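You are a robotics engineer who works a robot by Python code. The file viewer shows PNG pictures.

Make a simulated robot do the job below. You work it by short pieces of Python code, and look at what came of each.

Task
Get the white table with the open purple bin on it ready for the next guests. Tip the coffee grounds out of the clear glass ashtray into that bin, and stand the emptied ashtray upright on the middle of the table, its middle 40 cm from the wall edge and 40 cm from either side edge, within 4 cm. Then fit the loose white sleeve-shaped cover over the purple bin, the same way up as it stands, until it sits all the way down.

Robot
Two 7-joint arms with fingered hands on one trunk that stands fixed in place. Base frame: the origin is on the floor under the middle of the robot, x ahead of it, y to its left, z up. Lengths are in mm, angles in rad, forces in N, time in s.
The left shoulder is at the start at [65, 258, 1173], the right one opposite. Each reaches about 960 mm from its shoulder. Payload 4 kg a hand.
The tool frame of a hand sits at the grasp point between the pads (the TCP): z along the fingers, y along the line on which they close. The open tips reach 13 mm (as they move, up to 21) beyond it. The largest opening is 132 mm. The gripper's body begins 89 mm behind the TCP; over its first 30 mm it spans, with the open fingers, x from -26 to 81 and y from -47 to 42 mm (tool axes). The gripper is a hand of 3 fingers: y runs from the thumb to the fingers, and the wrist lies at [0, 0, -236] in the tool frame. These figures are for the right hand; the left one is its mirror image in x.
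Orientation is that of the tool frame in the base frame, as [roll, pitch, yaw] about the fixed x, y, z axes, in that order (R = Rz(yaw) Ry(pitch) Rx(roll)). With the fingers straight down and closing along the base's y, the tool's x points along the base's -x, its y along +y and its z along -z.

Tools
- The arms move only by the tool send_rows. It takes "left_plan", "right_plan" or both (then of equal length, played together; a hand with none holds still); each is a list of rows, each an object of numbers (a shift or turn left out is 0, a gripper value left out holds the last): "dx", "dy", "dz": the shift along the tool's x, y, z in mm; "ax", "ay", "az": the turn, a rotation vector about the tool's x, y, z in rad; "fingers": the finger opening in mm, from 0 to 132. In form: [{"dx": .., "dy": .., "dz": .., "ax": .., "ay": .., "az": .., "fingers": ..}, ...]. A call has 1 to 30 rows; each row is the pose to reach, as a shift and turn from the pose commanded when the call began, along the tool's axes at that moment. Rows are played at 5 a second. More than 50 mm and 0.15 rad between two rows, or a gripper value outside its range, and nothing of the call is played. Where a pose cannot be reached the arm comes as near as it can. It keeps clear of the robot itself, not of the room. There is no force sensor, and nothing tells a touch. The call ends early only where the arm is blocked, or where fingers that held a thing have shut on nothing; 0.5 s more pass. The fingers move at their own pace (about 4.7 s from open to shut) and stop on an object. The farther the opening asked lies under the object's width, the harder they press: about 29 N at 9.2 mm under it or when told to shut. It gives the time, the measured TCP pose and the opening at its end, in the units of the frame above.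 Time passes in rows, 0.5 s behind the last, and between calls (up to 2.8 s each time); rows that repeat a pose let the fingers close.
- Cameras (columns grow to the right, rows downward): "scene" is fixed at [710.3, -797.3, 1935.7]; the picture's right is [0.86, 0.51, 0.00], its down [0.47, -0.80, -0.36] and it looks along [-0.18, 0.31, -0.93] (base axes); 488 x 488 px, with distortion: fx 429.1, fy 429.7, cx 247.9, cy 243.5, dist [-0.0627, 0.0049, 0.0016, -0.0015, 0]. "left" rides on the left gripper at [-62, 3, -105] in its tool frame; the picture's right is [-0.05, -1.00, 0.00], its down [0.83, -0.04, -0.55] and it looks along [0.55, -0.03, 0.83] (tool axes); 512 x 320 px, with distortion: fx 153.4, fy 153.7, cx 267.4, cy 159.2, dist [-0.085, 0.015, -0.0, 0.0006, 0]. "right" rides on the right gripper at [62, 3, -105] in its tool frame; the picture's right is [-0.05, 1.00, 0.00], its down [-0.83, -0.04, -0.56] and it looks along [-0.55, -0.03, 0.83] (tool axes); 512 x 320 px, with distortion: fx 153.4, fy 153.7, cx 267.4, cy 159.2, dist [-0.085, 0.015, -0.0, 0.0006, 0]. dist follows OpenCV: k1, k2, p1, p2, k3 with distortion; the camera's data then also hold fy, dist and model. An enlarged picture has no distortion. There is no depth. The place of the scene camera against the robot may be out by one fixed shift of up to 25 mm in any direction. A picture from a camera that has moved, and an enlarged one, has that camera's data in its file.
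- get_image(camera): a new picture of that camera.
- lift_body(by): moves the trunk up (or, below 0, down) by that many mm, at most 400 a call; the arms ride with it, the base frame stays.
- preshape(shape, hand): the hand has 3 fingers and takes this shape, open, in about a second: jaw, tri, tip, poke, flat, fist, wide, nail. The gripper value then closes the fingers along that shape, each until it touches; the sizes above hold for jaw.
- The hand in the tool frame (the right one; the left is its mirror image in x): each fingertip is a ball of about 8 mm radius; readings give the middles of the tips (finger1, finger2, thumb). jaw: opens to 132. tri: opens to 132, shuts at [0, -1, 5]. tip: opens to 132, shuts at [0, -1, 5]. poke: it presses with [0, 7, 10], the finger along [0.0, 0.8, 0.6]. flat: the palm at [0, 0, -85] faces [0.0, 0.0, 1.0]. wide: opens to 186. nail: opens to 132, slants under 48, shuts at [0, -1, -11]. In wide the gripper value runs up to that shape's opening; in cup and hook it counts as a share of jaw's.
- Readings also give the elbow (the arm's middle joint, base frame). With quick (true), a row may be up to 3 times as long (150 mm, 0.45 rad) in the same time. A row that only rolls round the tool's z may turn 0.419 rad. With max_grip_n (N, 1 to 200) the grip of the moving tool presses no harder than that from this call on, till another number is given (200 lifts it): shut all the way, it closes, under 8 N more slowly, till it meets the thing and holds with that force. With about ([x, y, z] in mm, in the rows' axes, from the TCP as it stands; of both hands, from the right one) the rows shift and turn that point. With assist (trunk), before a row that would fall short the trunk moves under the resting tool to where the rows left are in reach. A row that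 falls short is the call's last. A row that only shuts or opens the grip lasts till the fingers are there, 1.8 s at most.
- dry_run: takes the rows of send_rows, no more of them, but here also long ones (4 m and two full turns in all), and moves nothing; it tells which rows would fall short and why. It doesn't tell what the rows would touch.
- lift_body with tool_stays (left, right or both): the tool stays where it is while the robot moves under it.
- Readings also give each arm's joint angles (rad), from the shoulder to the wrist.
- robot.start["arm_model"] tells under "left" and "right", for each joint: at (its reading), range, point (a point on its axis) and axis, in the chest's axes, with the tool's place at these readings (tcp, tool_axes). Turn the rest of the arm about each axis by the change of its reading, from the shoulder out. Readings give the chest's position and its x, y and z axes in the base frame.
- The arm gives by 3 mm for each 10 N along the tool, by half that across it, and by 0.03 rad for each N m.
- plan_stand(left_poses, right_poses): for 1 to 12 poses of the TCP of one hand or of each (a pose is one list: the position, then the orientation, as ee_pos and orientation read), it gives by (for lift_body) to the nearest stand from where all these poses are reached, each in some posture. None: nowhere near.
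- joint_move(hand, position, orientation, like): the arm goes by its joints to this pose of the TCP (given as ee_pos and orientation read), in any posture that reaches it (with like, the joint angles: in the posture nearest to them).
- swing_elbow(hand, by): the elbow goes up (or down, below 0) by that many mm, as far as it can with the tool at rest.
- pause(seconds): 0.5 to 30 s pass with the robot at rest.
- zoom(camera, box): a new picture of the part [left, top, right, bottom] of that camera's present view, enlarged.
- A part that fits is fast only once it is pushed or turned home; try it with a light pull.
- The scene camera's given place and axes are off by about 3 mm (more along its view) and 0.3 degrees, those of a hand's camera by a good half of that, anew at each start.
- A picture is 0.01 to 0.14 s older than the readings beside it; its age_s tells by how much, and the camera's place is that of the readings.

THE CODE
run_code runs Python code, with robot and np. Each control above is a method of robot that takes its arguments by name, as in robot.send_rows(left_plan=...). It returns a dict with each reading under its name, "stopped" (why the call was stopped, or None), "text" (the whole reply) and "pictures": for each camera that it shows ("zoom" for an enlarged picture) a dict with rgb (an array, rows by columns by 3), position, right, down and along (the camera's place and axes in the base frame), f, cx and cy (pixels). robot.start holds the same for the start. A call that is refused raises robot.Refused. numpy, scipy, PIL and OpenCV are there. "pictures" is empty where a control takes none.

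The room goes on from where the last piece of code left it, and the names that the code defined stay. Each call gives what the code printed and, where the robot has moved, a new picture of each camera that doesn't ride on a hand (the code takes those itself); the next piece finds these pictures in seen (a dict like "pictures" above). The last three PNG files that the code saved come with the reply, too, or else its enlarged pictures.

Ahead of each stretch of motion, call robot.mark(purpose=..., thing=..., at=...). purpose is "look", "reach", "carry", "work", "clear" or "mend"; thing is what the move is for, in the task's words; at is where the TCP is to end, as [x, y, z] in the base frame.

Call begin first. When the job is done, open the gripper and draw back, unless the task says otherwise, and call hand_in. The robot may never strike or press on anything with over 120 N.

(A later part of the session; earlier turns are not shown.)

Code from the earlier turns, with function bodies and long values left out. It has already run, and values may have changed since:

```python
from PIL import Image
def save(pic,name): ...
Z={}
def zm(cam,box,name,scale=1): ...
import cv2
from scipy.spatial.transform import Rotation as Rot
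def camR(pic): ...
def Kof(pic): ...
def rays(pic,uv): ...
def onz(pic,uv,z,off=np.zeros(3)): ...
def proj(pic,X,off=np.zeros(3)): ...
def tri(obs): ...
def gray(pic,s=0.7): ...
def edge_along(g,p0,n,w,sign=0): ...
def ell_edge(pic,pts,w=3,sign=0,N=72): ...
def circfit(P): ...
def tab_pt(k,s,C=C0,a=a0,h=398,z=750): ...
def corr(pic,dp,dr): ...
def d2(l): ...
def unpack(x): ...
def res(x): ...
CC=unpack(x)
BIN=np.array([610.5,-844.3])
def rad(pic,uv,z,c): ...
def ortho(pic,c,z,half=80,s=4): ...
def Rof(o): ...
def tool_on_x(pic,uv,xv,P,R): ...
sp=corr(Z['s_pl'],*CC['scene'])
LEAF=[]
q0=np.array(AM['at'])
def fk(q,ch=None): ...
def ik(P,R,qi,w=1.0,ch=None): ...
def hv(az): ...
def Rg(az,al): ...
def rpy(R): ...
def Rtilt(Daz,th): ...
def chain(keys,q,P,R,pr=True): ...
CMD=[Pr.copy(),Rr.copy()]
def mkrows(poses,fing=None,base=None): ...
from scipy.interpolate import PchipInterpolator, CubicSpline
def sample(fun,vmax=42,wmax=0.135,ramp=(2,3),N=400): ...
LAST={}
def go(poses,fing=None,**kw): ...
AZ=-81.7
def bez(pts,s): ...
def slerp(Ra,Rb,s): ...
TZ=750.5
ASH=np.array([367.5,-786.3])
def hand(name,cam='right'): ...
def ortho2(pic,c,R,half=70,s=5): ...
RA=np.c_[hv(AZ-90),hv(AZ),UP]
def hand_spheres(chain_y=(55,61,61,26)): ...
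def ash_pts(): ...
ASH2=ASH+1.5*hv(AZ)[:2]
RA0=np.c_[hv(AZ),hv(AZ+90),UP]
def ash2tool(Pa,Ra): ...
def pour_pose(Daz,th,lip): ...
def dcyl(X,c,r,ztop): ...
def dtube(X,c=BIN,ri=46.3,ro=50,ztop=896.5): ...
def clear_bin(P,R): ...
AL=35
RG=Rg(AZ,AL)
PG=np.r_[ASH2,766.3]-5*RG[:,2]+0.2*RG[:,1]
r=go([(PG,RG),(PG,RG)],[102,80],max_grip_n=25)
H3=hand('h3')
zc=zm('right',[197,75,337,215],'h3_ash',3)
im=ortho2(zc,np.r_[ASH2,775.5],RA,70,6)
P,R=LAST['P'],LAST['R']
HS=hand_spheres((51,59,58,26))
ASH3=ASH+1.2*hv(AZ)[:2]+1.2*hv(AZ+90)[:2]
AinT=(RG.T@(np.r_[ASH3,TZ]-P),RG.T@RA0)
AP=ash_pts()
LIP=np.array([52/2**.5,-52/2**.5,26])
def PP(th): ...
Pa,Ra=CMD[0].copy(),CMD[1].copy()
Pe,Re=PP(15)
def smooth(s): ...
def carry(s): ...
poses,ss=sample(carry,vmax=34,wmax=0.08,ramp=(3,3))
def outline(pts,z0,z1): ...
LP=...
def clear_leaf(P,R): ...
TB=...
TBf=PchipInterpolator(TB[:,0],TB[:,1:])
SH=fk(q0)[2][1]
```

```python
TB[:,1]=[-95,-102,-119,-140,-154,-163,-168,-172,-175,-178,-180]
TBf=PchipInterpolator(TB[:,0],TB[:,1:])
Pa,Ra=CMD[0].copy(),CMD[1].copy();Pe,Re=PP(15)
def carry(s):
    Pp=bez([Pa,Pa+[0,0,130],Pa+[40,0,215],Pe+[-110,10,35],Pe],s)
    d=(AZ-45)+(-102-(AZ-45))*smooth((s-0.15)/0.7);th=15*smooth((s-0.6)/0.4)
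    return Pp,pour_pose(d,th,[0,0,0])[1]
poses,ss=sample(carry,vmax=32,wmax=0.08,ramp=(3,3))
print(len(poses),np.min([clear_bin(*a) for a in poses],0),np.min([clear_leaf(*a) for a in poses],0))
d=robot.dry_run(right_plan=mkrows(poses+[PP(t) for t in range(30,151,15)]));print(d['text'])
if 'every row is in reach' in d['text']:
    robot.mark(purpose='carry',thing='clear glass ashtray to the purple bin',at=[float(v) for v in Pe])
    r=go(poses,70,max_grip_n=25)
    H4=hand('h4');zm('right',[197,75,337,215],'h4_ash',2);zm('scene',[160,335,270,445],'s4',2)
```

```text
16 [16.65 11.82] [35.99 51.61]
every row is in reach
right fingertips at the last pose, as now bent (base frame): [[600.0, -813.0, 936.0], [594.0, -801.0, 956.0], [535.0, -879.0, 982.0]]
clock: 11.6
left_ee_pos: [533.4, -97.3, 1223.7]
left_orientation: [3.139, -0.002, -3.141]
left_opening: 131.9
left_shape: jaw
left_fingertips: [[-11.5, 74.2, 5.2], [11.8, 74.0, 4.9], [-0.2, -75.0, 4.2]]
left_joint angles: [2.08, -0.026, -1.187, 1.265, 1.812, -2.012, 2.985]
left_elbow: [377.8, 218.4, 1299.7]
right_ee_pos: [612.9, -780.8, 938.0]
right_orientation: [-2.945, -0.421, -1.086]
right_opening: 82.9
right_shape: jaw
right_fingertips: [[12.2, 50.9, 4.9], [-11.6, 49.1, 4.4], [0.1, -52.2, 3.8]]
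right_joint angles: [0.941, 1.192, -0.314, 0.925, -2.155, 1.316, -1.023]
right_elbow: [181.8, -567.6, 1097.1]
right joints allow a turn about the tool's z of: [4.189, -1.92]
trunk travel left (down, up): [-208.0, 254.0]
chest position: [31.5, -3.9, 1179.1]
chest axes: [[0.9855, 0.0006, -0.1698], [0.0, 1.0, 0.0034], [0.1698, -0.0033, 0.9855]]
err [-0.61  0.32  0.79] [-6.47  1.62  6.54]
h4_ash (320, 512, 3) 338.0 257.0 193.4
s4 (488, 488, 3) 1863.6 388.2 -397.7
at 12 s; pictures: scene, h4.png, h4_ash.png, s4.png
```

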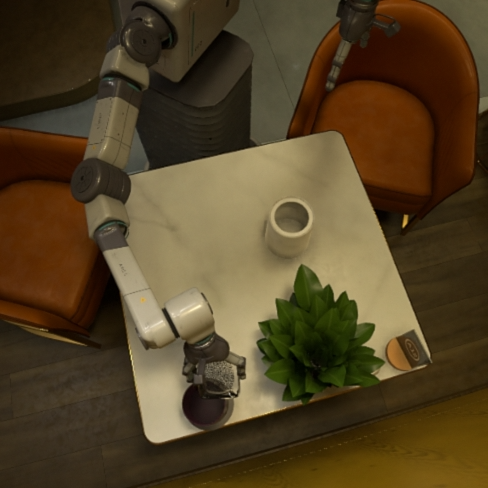

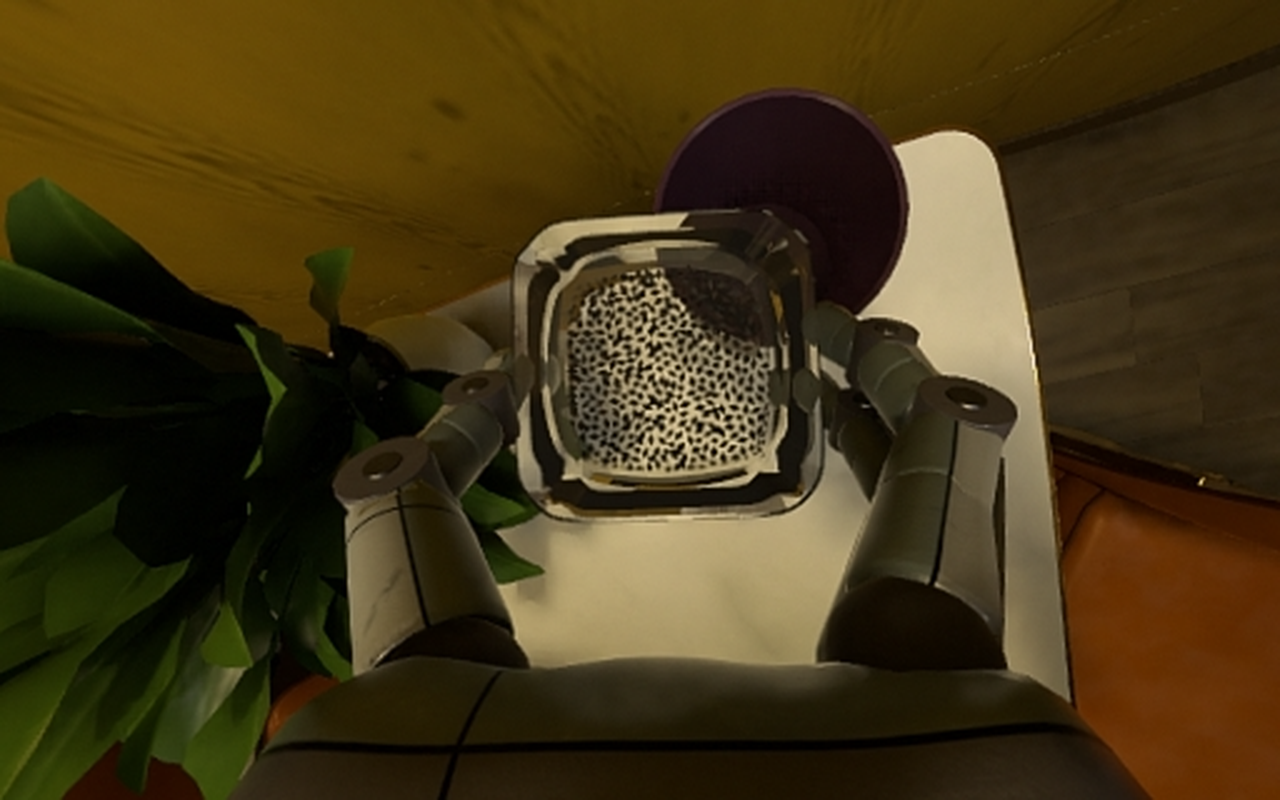

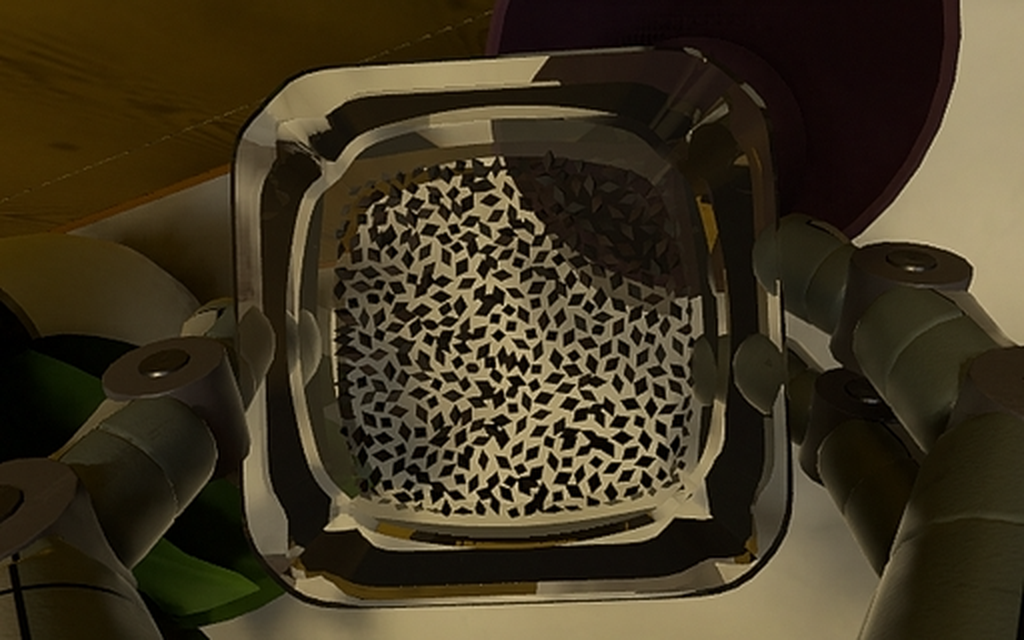

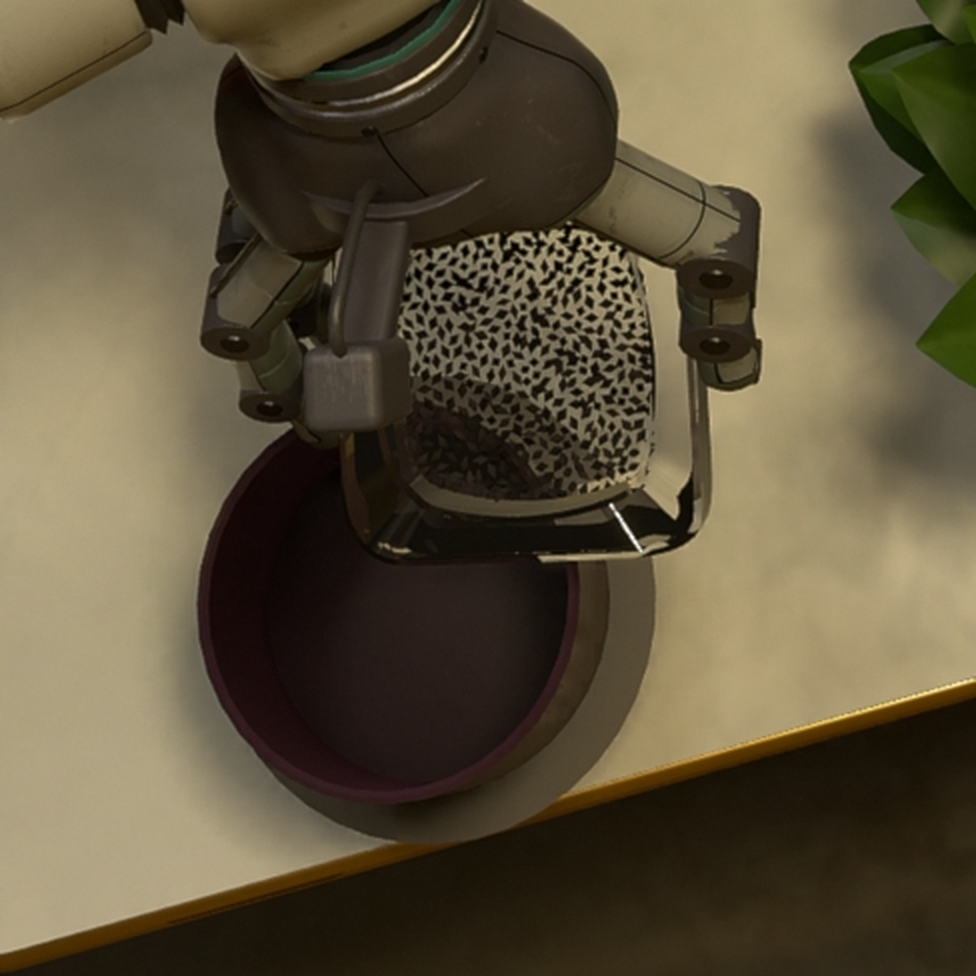

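```python
zb=zm('right',[255,28,370,135],'h4_bin',2)
def overlay(pic,sets,name,scale=2,gain=1.0):
    im=np.clip(cv2.resize(pic['rgb'],None,fx=scale,fy=scale,interpolation=cv2.INTER_CUBIC).astype(float)*gain,0,255).astype(np.uint8)
    for X,col in sets:
        for u in proj(pic,X): cv2.circle(im,(int(round((u[0]+.5)*scale-.5)),int(round((u[1]+.5)*scale-.5))),2,col,-1)
    Image.fromarray(im).save(name+'.png')
def ring(c,z,r,n=48): return np.array([np.r_[c[:2],z]+r*hv(a) for a in np.arange(n)*360/n])
def ashW(P,R,X=None): return ((AP if X is None else X)@AinT[1].T+AinT[0])@R.T+P
P,R=LAST['P'],LAST['R']
sets=[(ring(BIN,896.5,49.3),(0,255,0)),(ashW(P,R,AP[-120:]),(255,0,0)),(ashW(P,R,LIP[None]),(0,255,255))]
overlay(zb,sets,'h4_bin',2,1.8);overlay(corr(Z['s4'],*CC['scene']),sets,'s4',2,1.4)
uv=(np.array([(655,205),(668,165),(705,118),(745,95),(785,88),(830,96),(870,121),(897,158),(908,210),(898,260),(868,307)])+.5)/2.5-.5
for z in (893,895,897,899): print(z,circfit(onz(H4,uv,z)))
```

```text
h4_bin (320, 512, 3) 410.5 123.0 384.8
893 (array([ 612.46, -846.42]), np.float64(49.650249557200034), np.float64(0.25205479801704056))
895 (array([ 612.29, -845.88]), np.float64(49.03992073656053), np.float64(0.2489563985331193))
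897 (array([ 612.12, -845.35]), np.float64(48.4295919159649), np.float64(0.2458579990492045))
899 (array([ 611.95, -844.81]), np.float64(47.81926309533203), np.float64(0.24275959956527457))
at 12 s; pictures: h4_bin.png, s4.png
```

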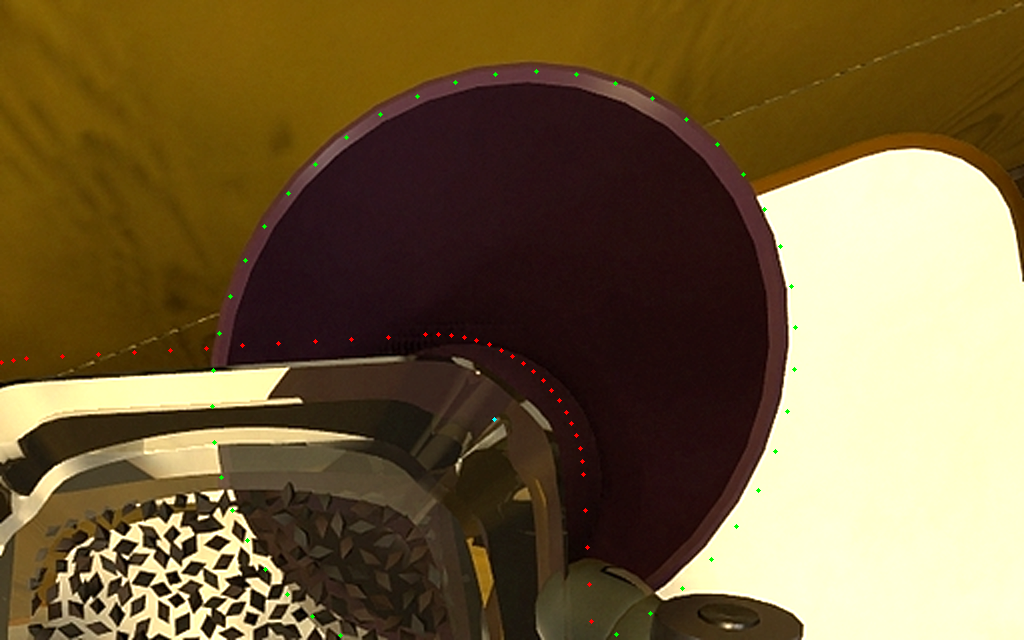

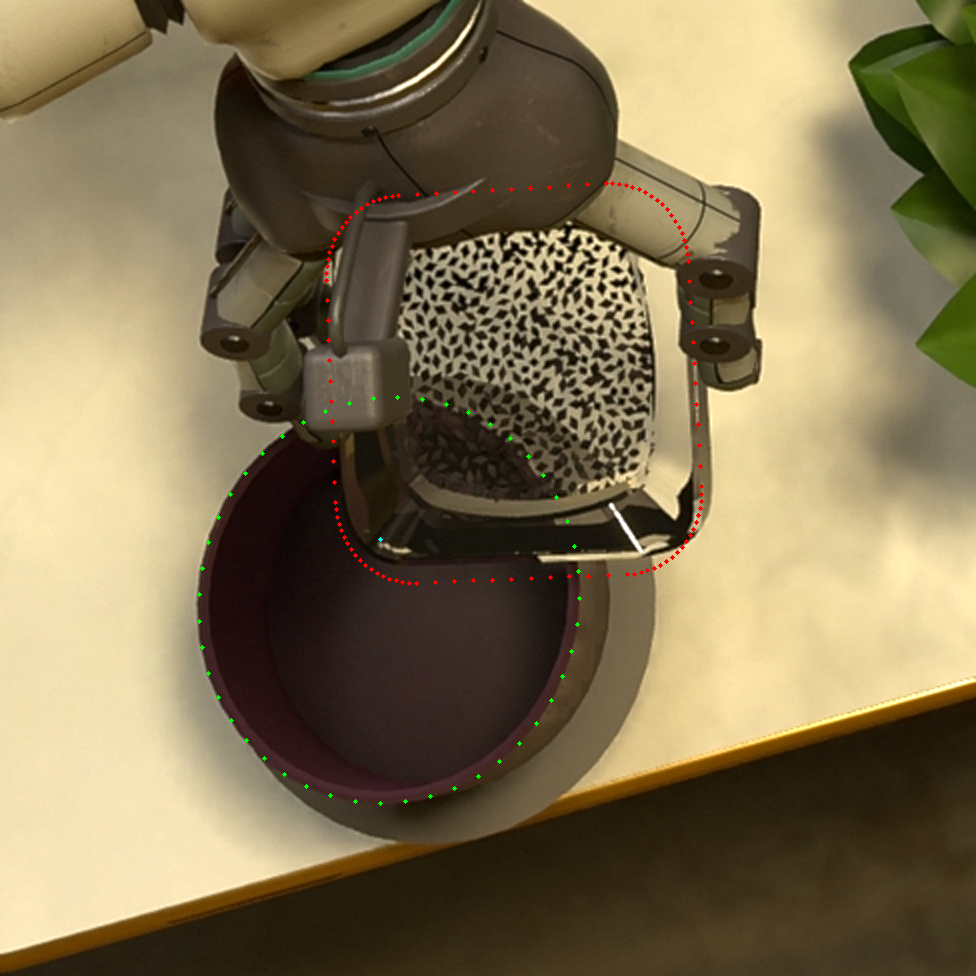

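```python
BIN=np.array([612.0,-845.8])
def dtube(X,ri=46.3,ro=50,ztop=895.5):
    rr=np.linalg.norm(X[:,:2]-BIN,axis=1);dr=np.maximum(ri-rr,rr-ro);dz=X[:,2]-ztop
    return np.where((dr<0)&(dz<0),np.maximum(dr,dz),np.hypot(np.maximum(dr,0),np.maximum(dz,0)))
TB[:,4]=[942,930,918,910,905,903,903,907,912,919,927]
TB[:,2]=[-10,-10,-10,-10,-10,-9,-8,-6,-3,0,5]
TB[:,3]=[-8,-8,-4,-1,0,0,0,0,0,0,0]
TBf=PchipInterpolator(TB[:,0],TB[:,1:])
ths=[17,20,23.5,27,30,33,36,39,42,45,48,51,53.5,55]
poses=[PP(t) for t in ths]
print(np.min([clear_bin(*a) for a in poses],0),np.min([clear_leaf(*a) for a in poses],0),[round(np.linalg.norm(a[0]-236*a[1][:,2]-SH)) for a in poses])
d=robot.dry_run(right_plan=mkrows(poses+[PP(t) for t in range(60,151,15)]));print(d['text'])
if 'every row is in reach' in d['text']:
    robot.mark(purpose='work',thing='tip the coffee grounds out of the ashtray into the purple bin',at=[float(v) for v in PP(120)[0]])
    r=go(poses)
    H5=hand('h5');zm('right',[200,30,380,215],'h5_ash',3);zm('scene',[160,345,270,455],'s5',2)
```

```text
[10.44  4.07] [32.36 36.29] [663, 671, 680, 688, 694, 698, 702, 704, 705, 705, 704, 702, 699, 697]
every row is in reach
right fingertips at the last pose, as now bent (base frame): [[602.0, -815.0, 935.0], [595.0, -802.0, 955.0], [535.0, -881.0, 980.0]]
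clock: 15.4
left_ee_pos: [533.3, -97.2, 1223.8]
left_orientation: [3.139, -0.002, -3.141]
left_opening: 131.9
left_shape: jaw
left_fingertips: [[-11.5, 74.2, 5.2], [11.8, 74.0, 4.9], [-0.2, -75.0, 4.2]]
left_joint angles: [2.079, -0.024, -1.187, 1.267, 1.812, -2.014, 2.986]
left_elbow: [379.5, 220.6, 1295.3]
right_ee_pos: [649.0, -818.5, 946.8]
right_orientation: [-2.515, 0.139, -1.984]
right_opening: 83.0
right_shape: jaw
right_fingertips: [[12.2, 50.9, 4.9], [-11.6, 49.1, 4.4], [0.1, -52.2, 3.8]]
right_joint angles: [1.061, 1.07, -0.14, 0.586, -2.075, 1.159, -0.365]
right_elbow: [215.0, -551.2, 1091.9]
right joints allow a turn about the tool's z of: [3.491, -2.618]
trunk travel left (down, up): [-208.0, 254.0]
chest position: [31.5, -4.0, 1179.1]
chest axes: [[0.9855, 0.0006, -0.1698], [0.0, 1.0, 0.0035], [0.1698, -0.0034, 0.9855]]
err [-1.25  2.5   1.32] [-6.86  1.8   8.24]
h5_ash (320, 512, 3) 244.1 215.2 226.2
s5 (488, 488, 3) 1857.9 387.8 -440.1
at 16 s; pictures: scene, h5.png, h5_ash.png, s5.png
```

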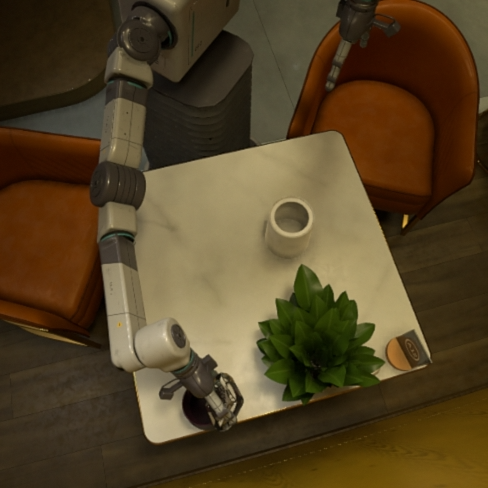

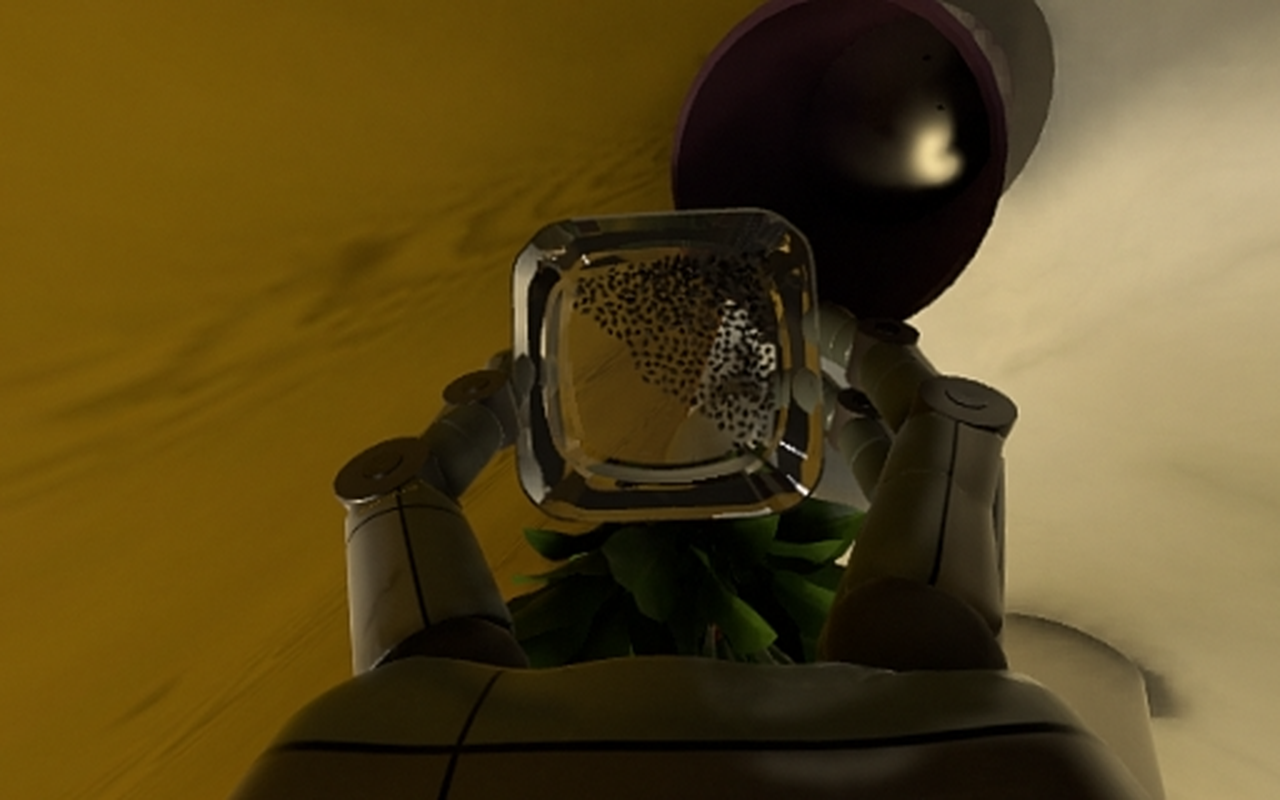

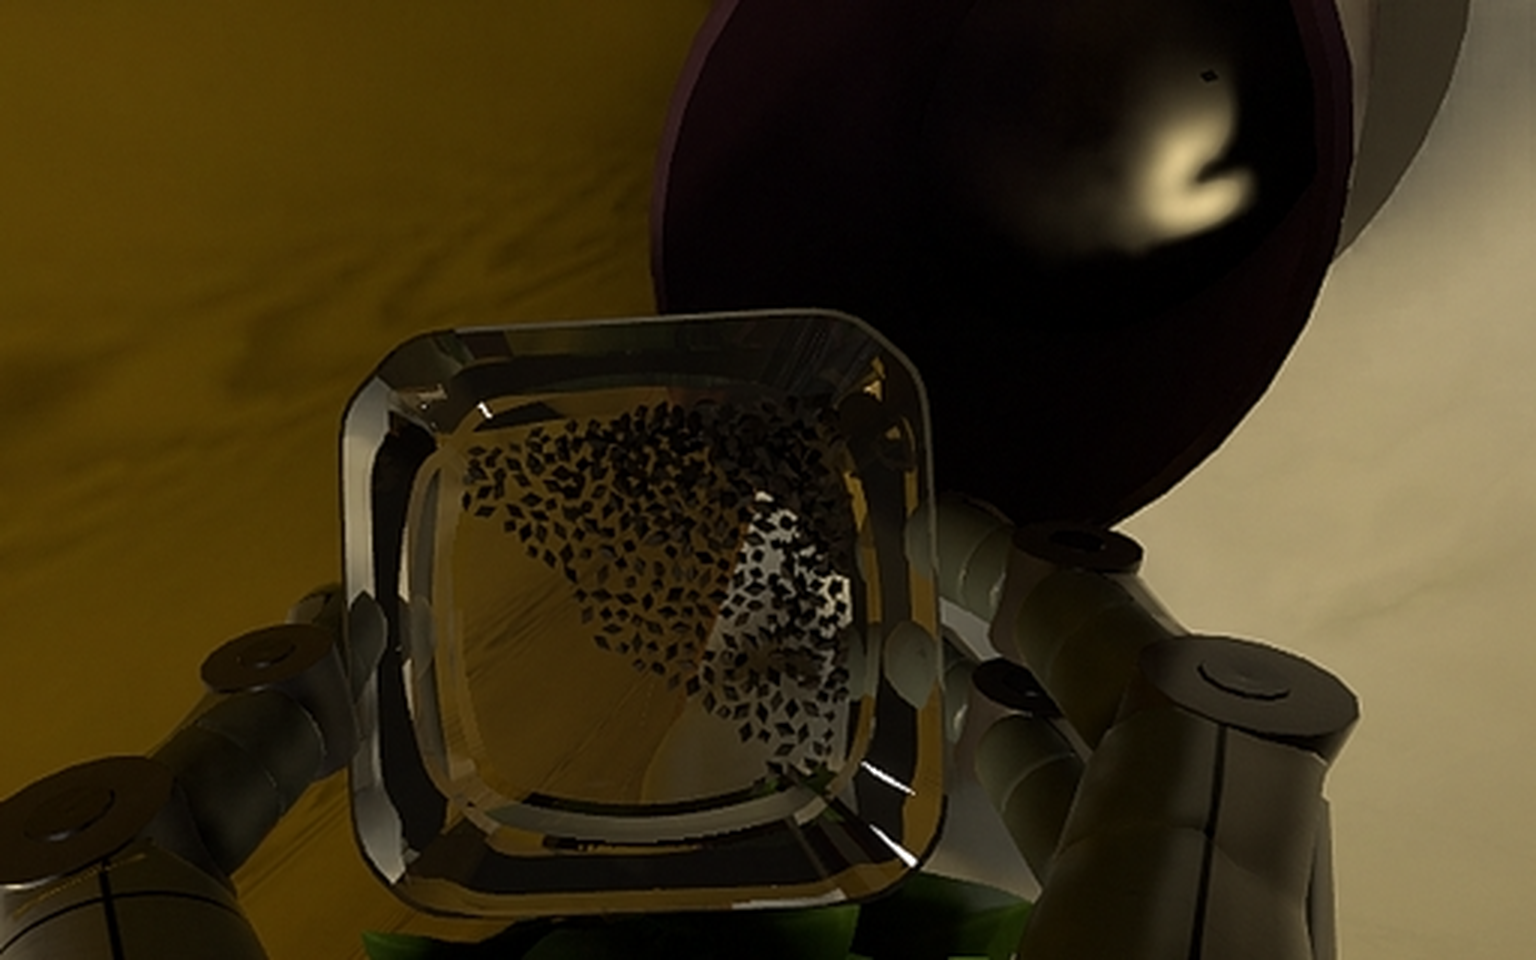

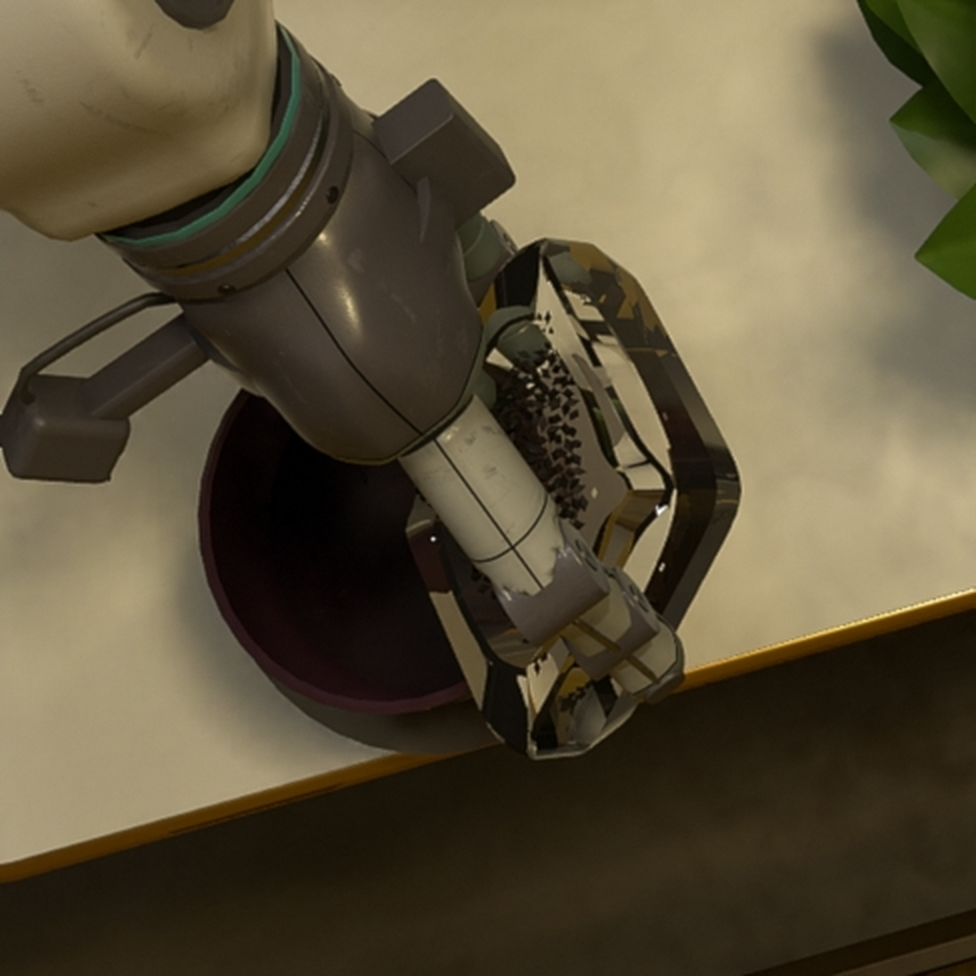

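```python
TB[:,2]=[-10,-10,-10,-10,-9,-5,-4,-3,-2,0,5]
TB[:,3]=[-8,-8,-4,-1,0.5,2,2,2,2,2,2]
TBf=PchipInterpolator(TB[:,0],TB[:,1:])
ths=list(np.linspace(57,100,20))
poses=[PP(t) for t in ths]
print(np.min([clear_bin(*a) for a in poses],0))
def brief(r): print({k:r[k] for k in ['stopped','clock','right_ee_pos','right_opening','right_joint angles','right_elbow','right_fingertips','chest position']})
def go(poses,fing=None,**kw):
    r=robot.send_rows(right_plan=mkrows(poses,fing),**kw)
    LAST['r']=r;P=np.array(r['right_ee_pos']);R=Rof(r['right_orientation']);LAST['P'],LAST['R']=P,R
    if r['stopped'] is None: CMD[0],CMD[1]=poses[-1][0].copy(),poses[-1][1].copy()
    print('\n'.join(l for l in r['text'].split('\n') if not l.startswith(('left_','chest axes','trunk'))));print('stopped',r['stopped'],'err',P-poses[-1][0],Rot.from_matrix(R@poses[-1][1].T).as_rotvec()*1000)
    return r
d=robot.dry_run(right_plan=mkrows(poses));print(d['text'])
if 'every row is in reach' in d['text']:
    r=go(poses)
    H6=hand('h6');zm('right',[200,30,380,215],'h6_ash',3);zm('scene',[150,345,260,455],'s6',2)
```

```text
[7.63 4.95]
every row is in reach
right fingertips at the last pose, as now bent (base frame): [[613.0, -816.0, 914.0], [621.0, -802.0, 932.0], [615.0, -882.0, 995.0]]
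clock: 21.3
right_ee_pos: [612.5, -843.8, 959.8]
right_orientation: [-1.923, 0.732, -2.081]
right_opening: 82.9
right_shape: jaw
right_fingertips: [[12.2, 50.9, 4.9], [-11.6, 49.1, 4.4], [0.1, -52.2, 3.8]]
right_joint angles: [0.309, 0.85, 0.588, 0.979, -1.562, 0.634, -0.295]
right_elbow: [120.1, -524.6, 966.3]
right joints allow a turn about the tool's z of: [3.316, -2.618]
chest position: [30.6, -3.7, 1179.7]
stopped None err [-0.18  1.69  1.65] [-2.53  0.09  3.59]
h6_ash (320, 512, 3) 244.1 215.2 226.2
s6 (488, 488, 3) 1855.0 431.6 -439.4
at 22 s; pictures: scene, h6.png, h6_ash.png, s6.png
```

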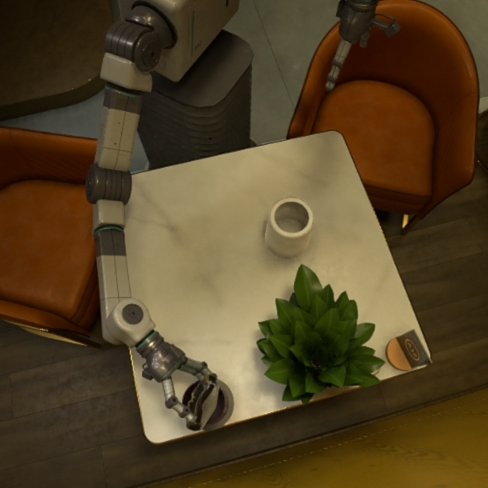

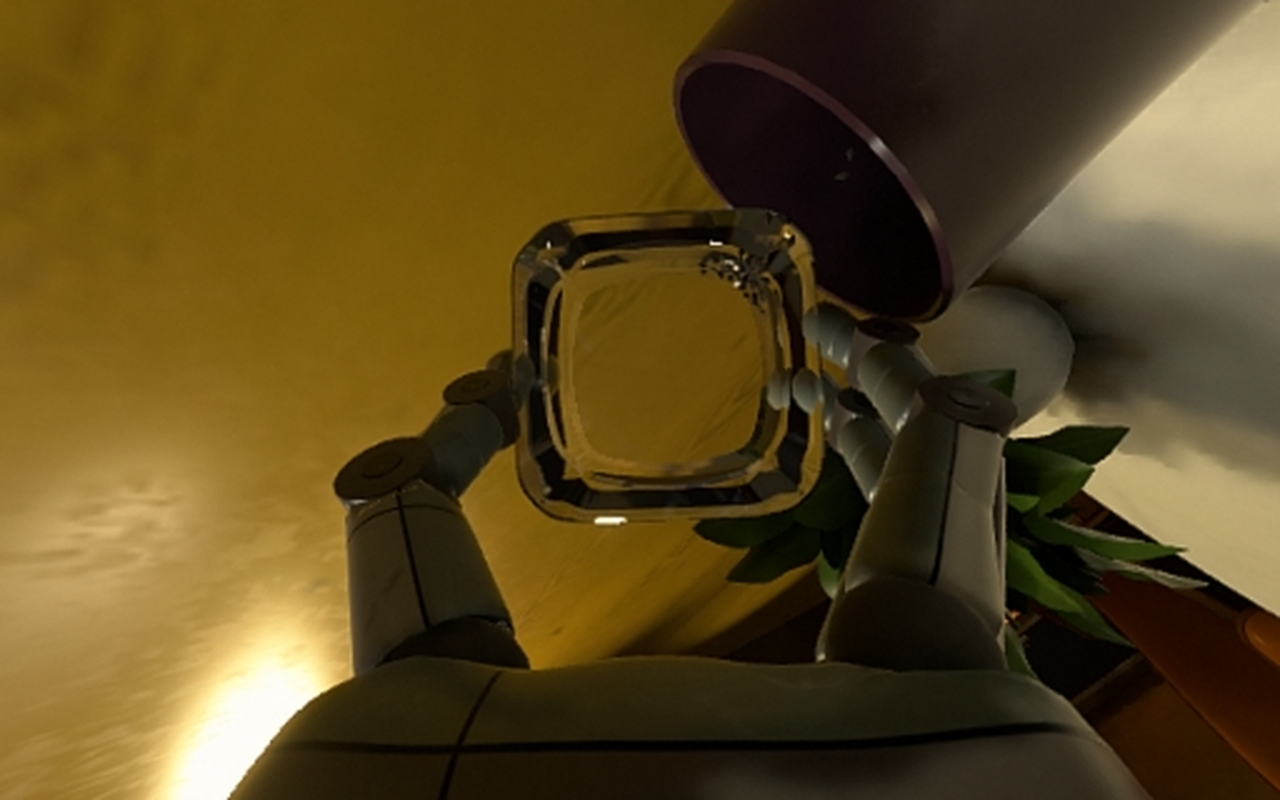

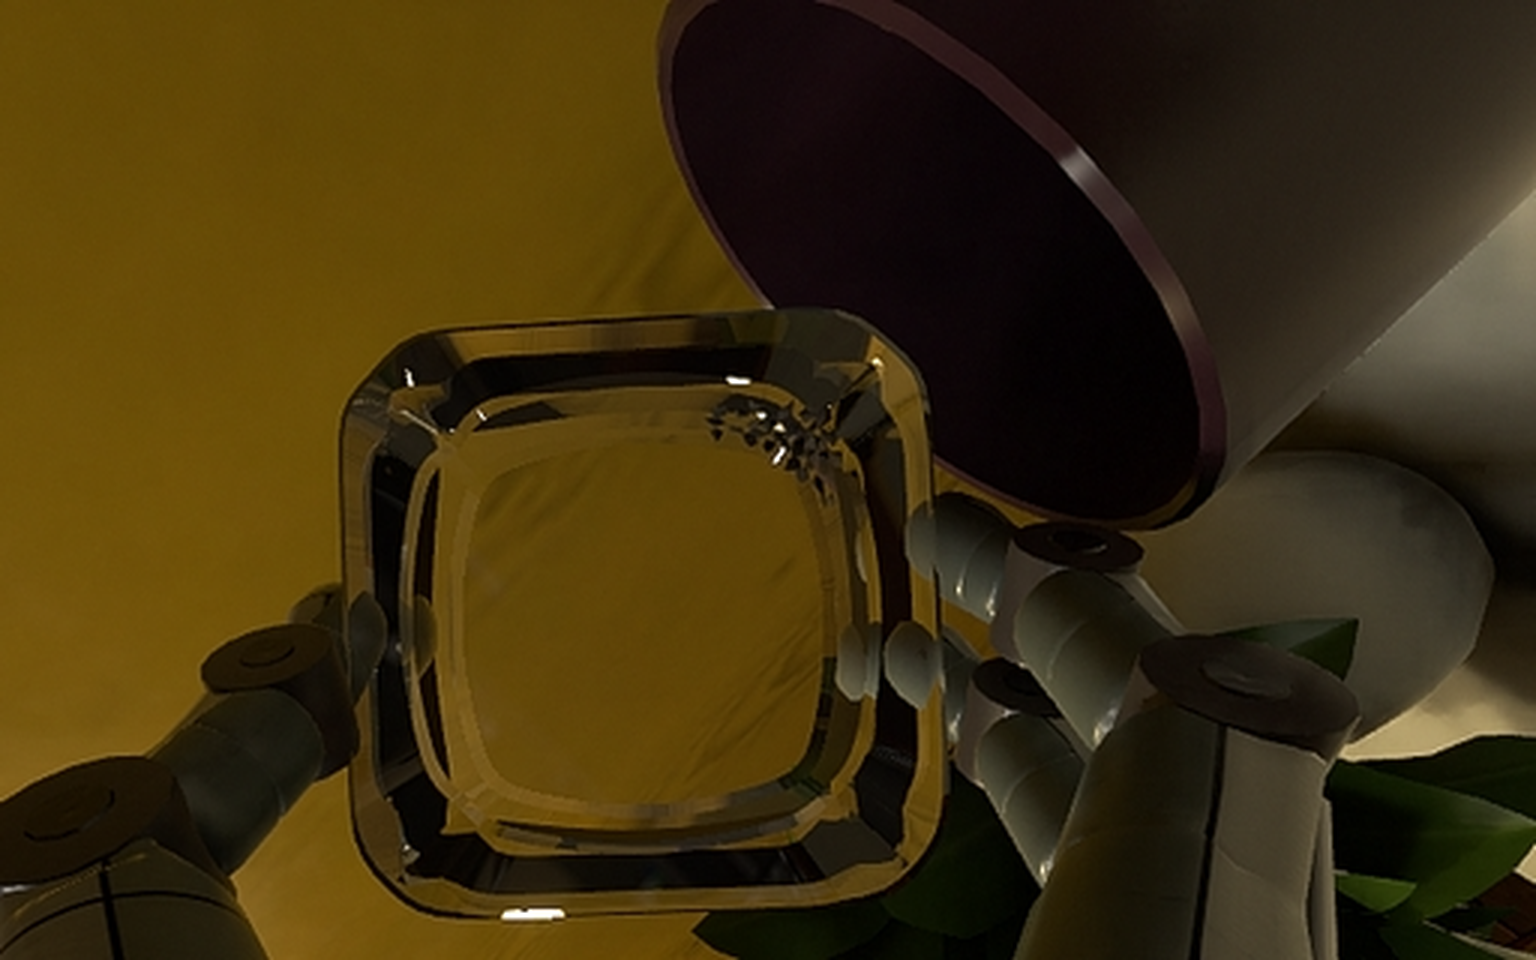

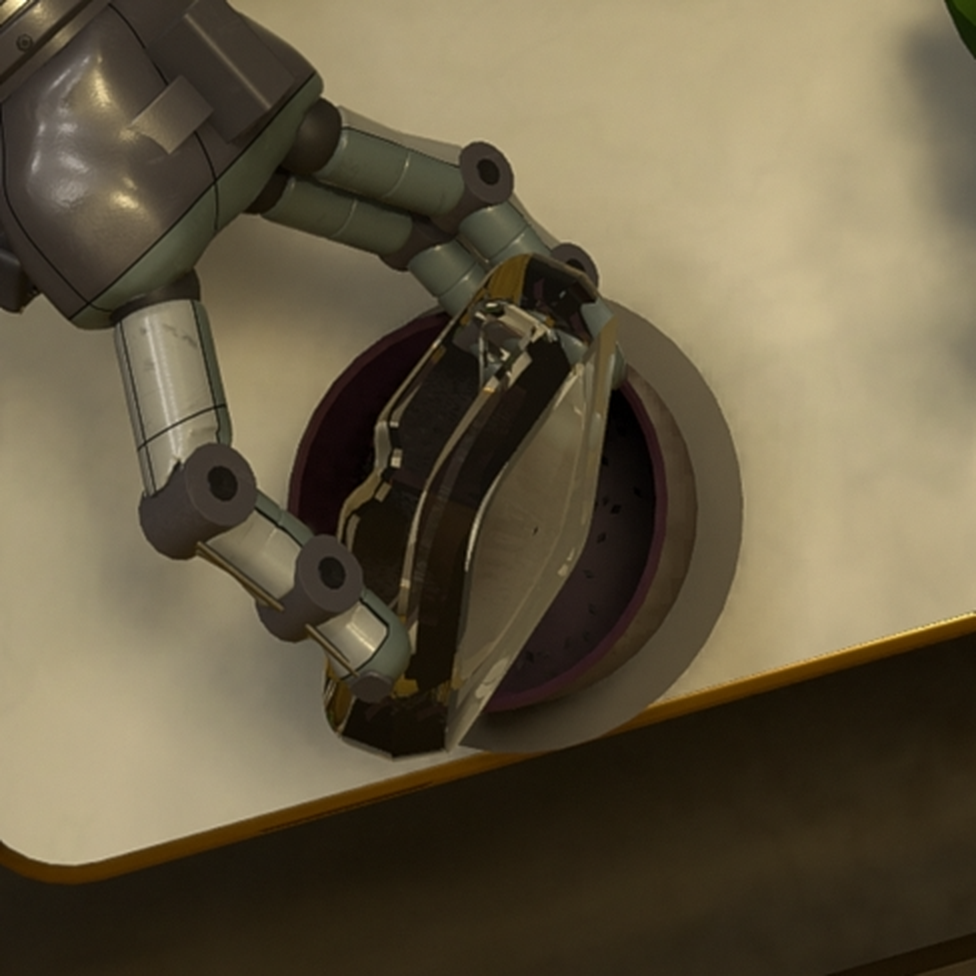

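```python
ths=[102.5,106,109.5,113,116.5,120,123.5,126.5,129,130]
poses=[PP(t) for t in ths]
print(np.min([clear_bin(*a) for a in poses],0))
d=robot.dry_run(right_plan=mkrows(poses));print(d['text'])
if 'every row is in reach' in d['text']:
    r=go(poses)
    H7=hand('h7');zm('right',[200,60,350,215],'h7_ash',3);zm('scene',[150,345,260,455],'s7',2)
```

```text
[ 6.91 19.14]
every row is in reach
right fingertips at the last pose, as now bent (base frame): [[609.0, -817.0, 926.0], [609.0, -804.0, 946.0], [565.0, -885.0, 991.0]]
clock: 24.5
right_ee_pos: [583.5, -845.5, 961.5]
right_orientation: [-1.191, 0.943, -1.634]
right_opening: 82.9
right_shape: jaw
right_fingertips: [[12.2, 50.9, 4.9], [-11.6, 49.1, 4.4], [0.1, -52.2, 3.8]]
right_joint angles: [0.515, 0.459, 0.918, 0.956, -1.162, 0.67, -0.963]
right_elbow: [183.9, -431.9, 903.6]
right joints allow a turn about the tool's z of: [5.236, -1.92]
chest position: [30.9, -3.2, 1179.6]
stopped None err [-0.68  1.52  0.53] [-5.27 -0.01  0.77]
h7_ash (320, 512, 3) 301.7 239.7 206.5
s7 (488, 488, 3) 1855.0 431.6 -439.4
at 25 s; pictures: scene, h7.png, h7_ash.png, s7.png
```

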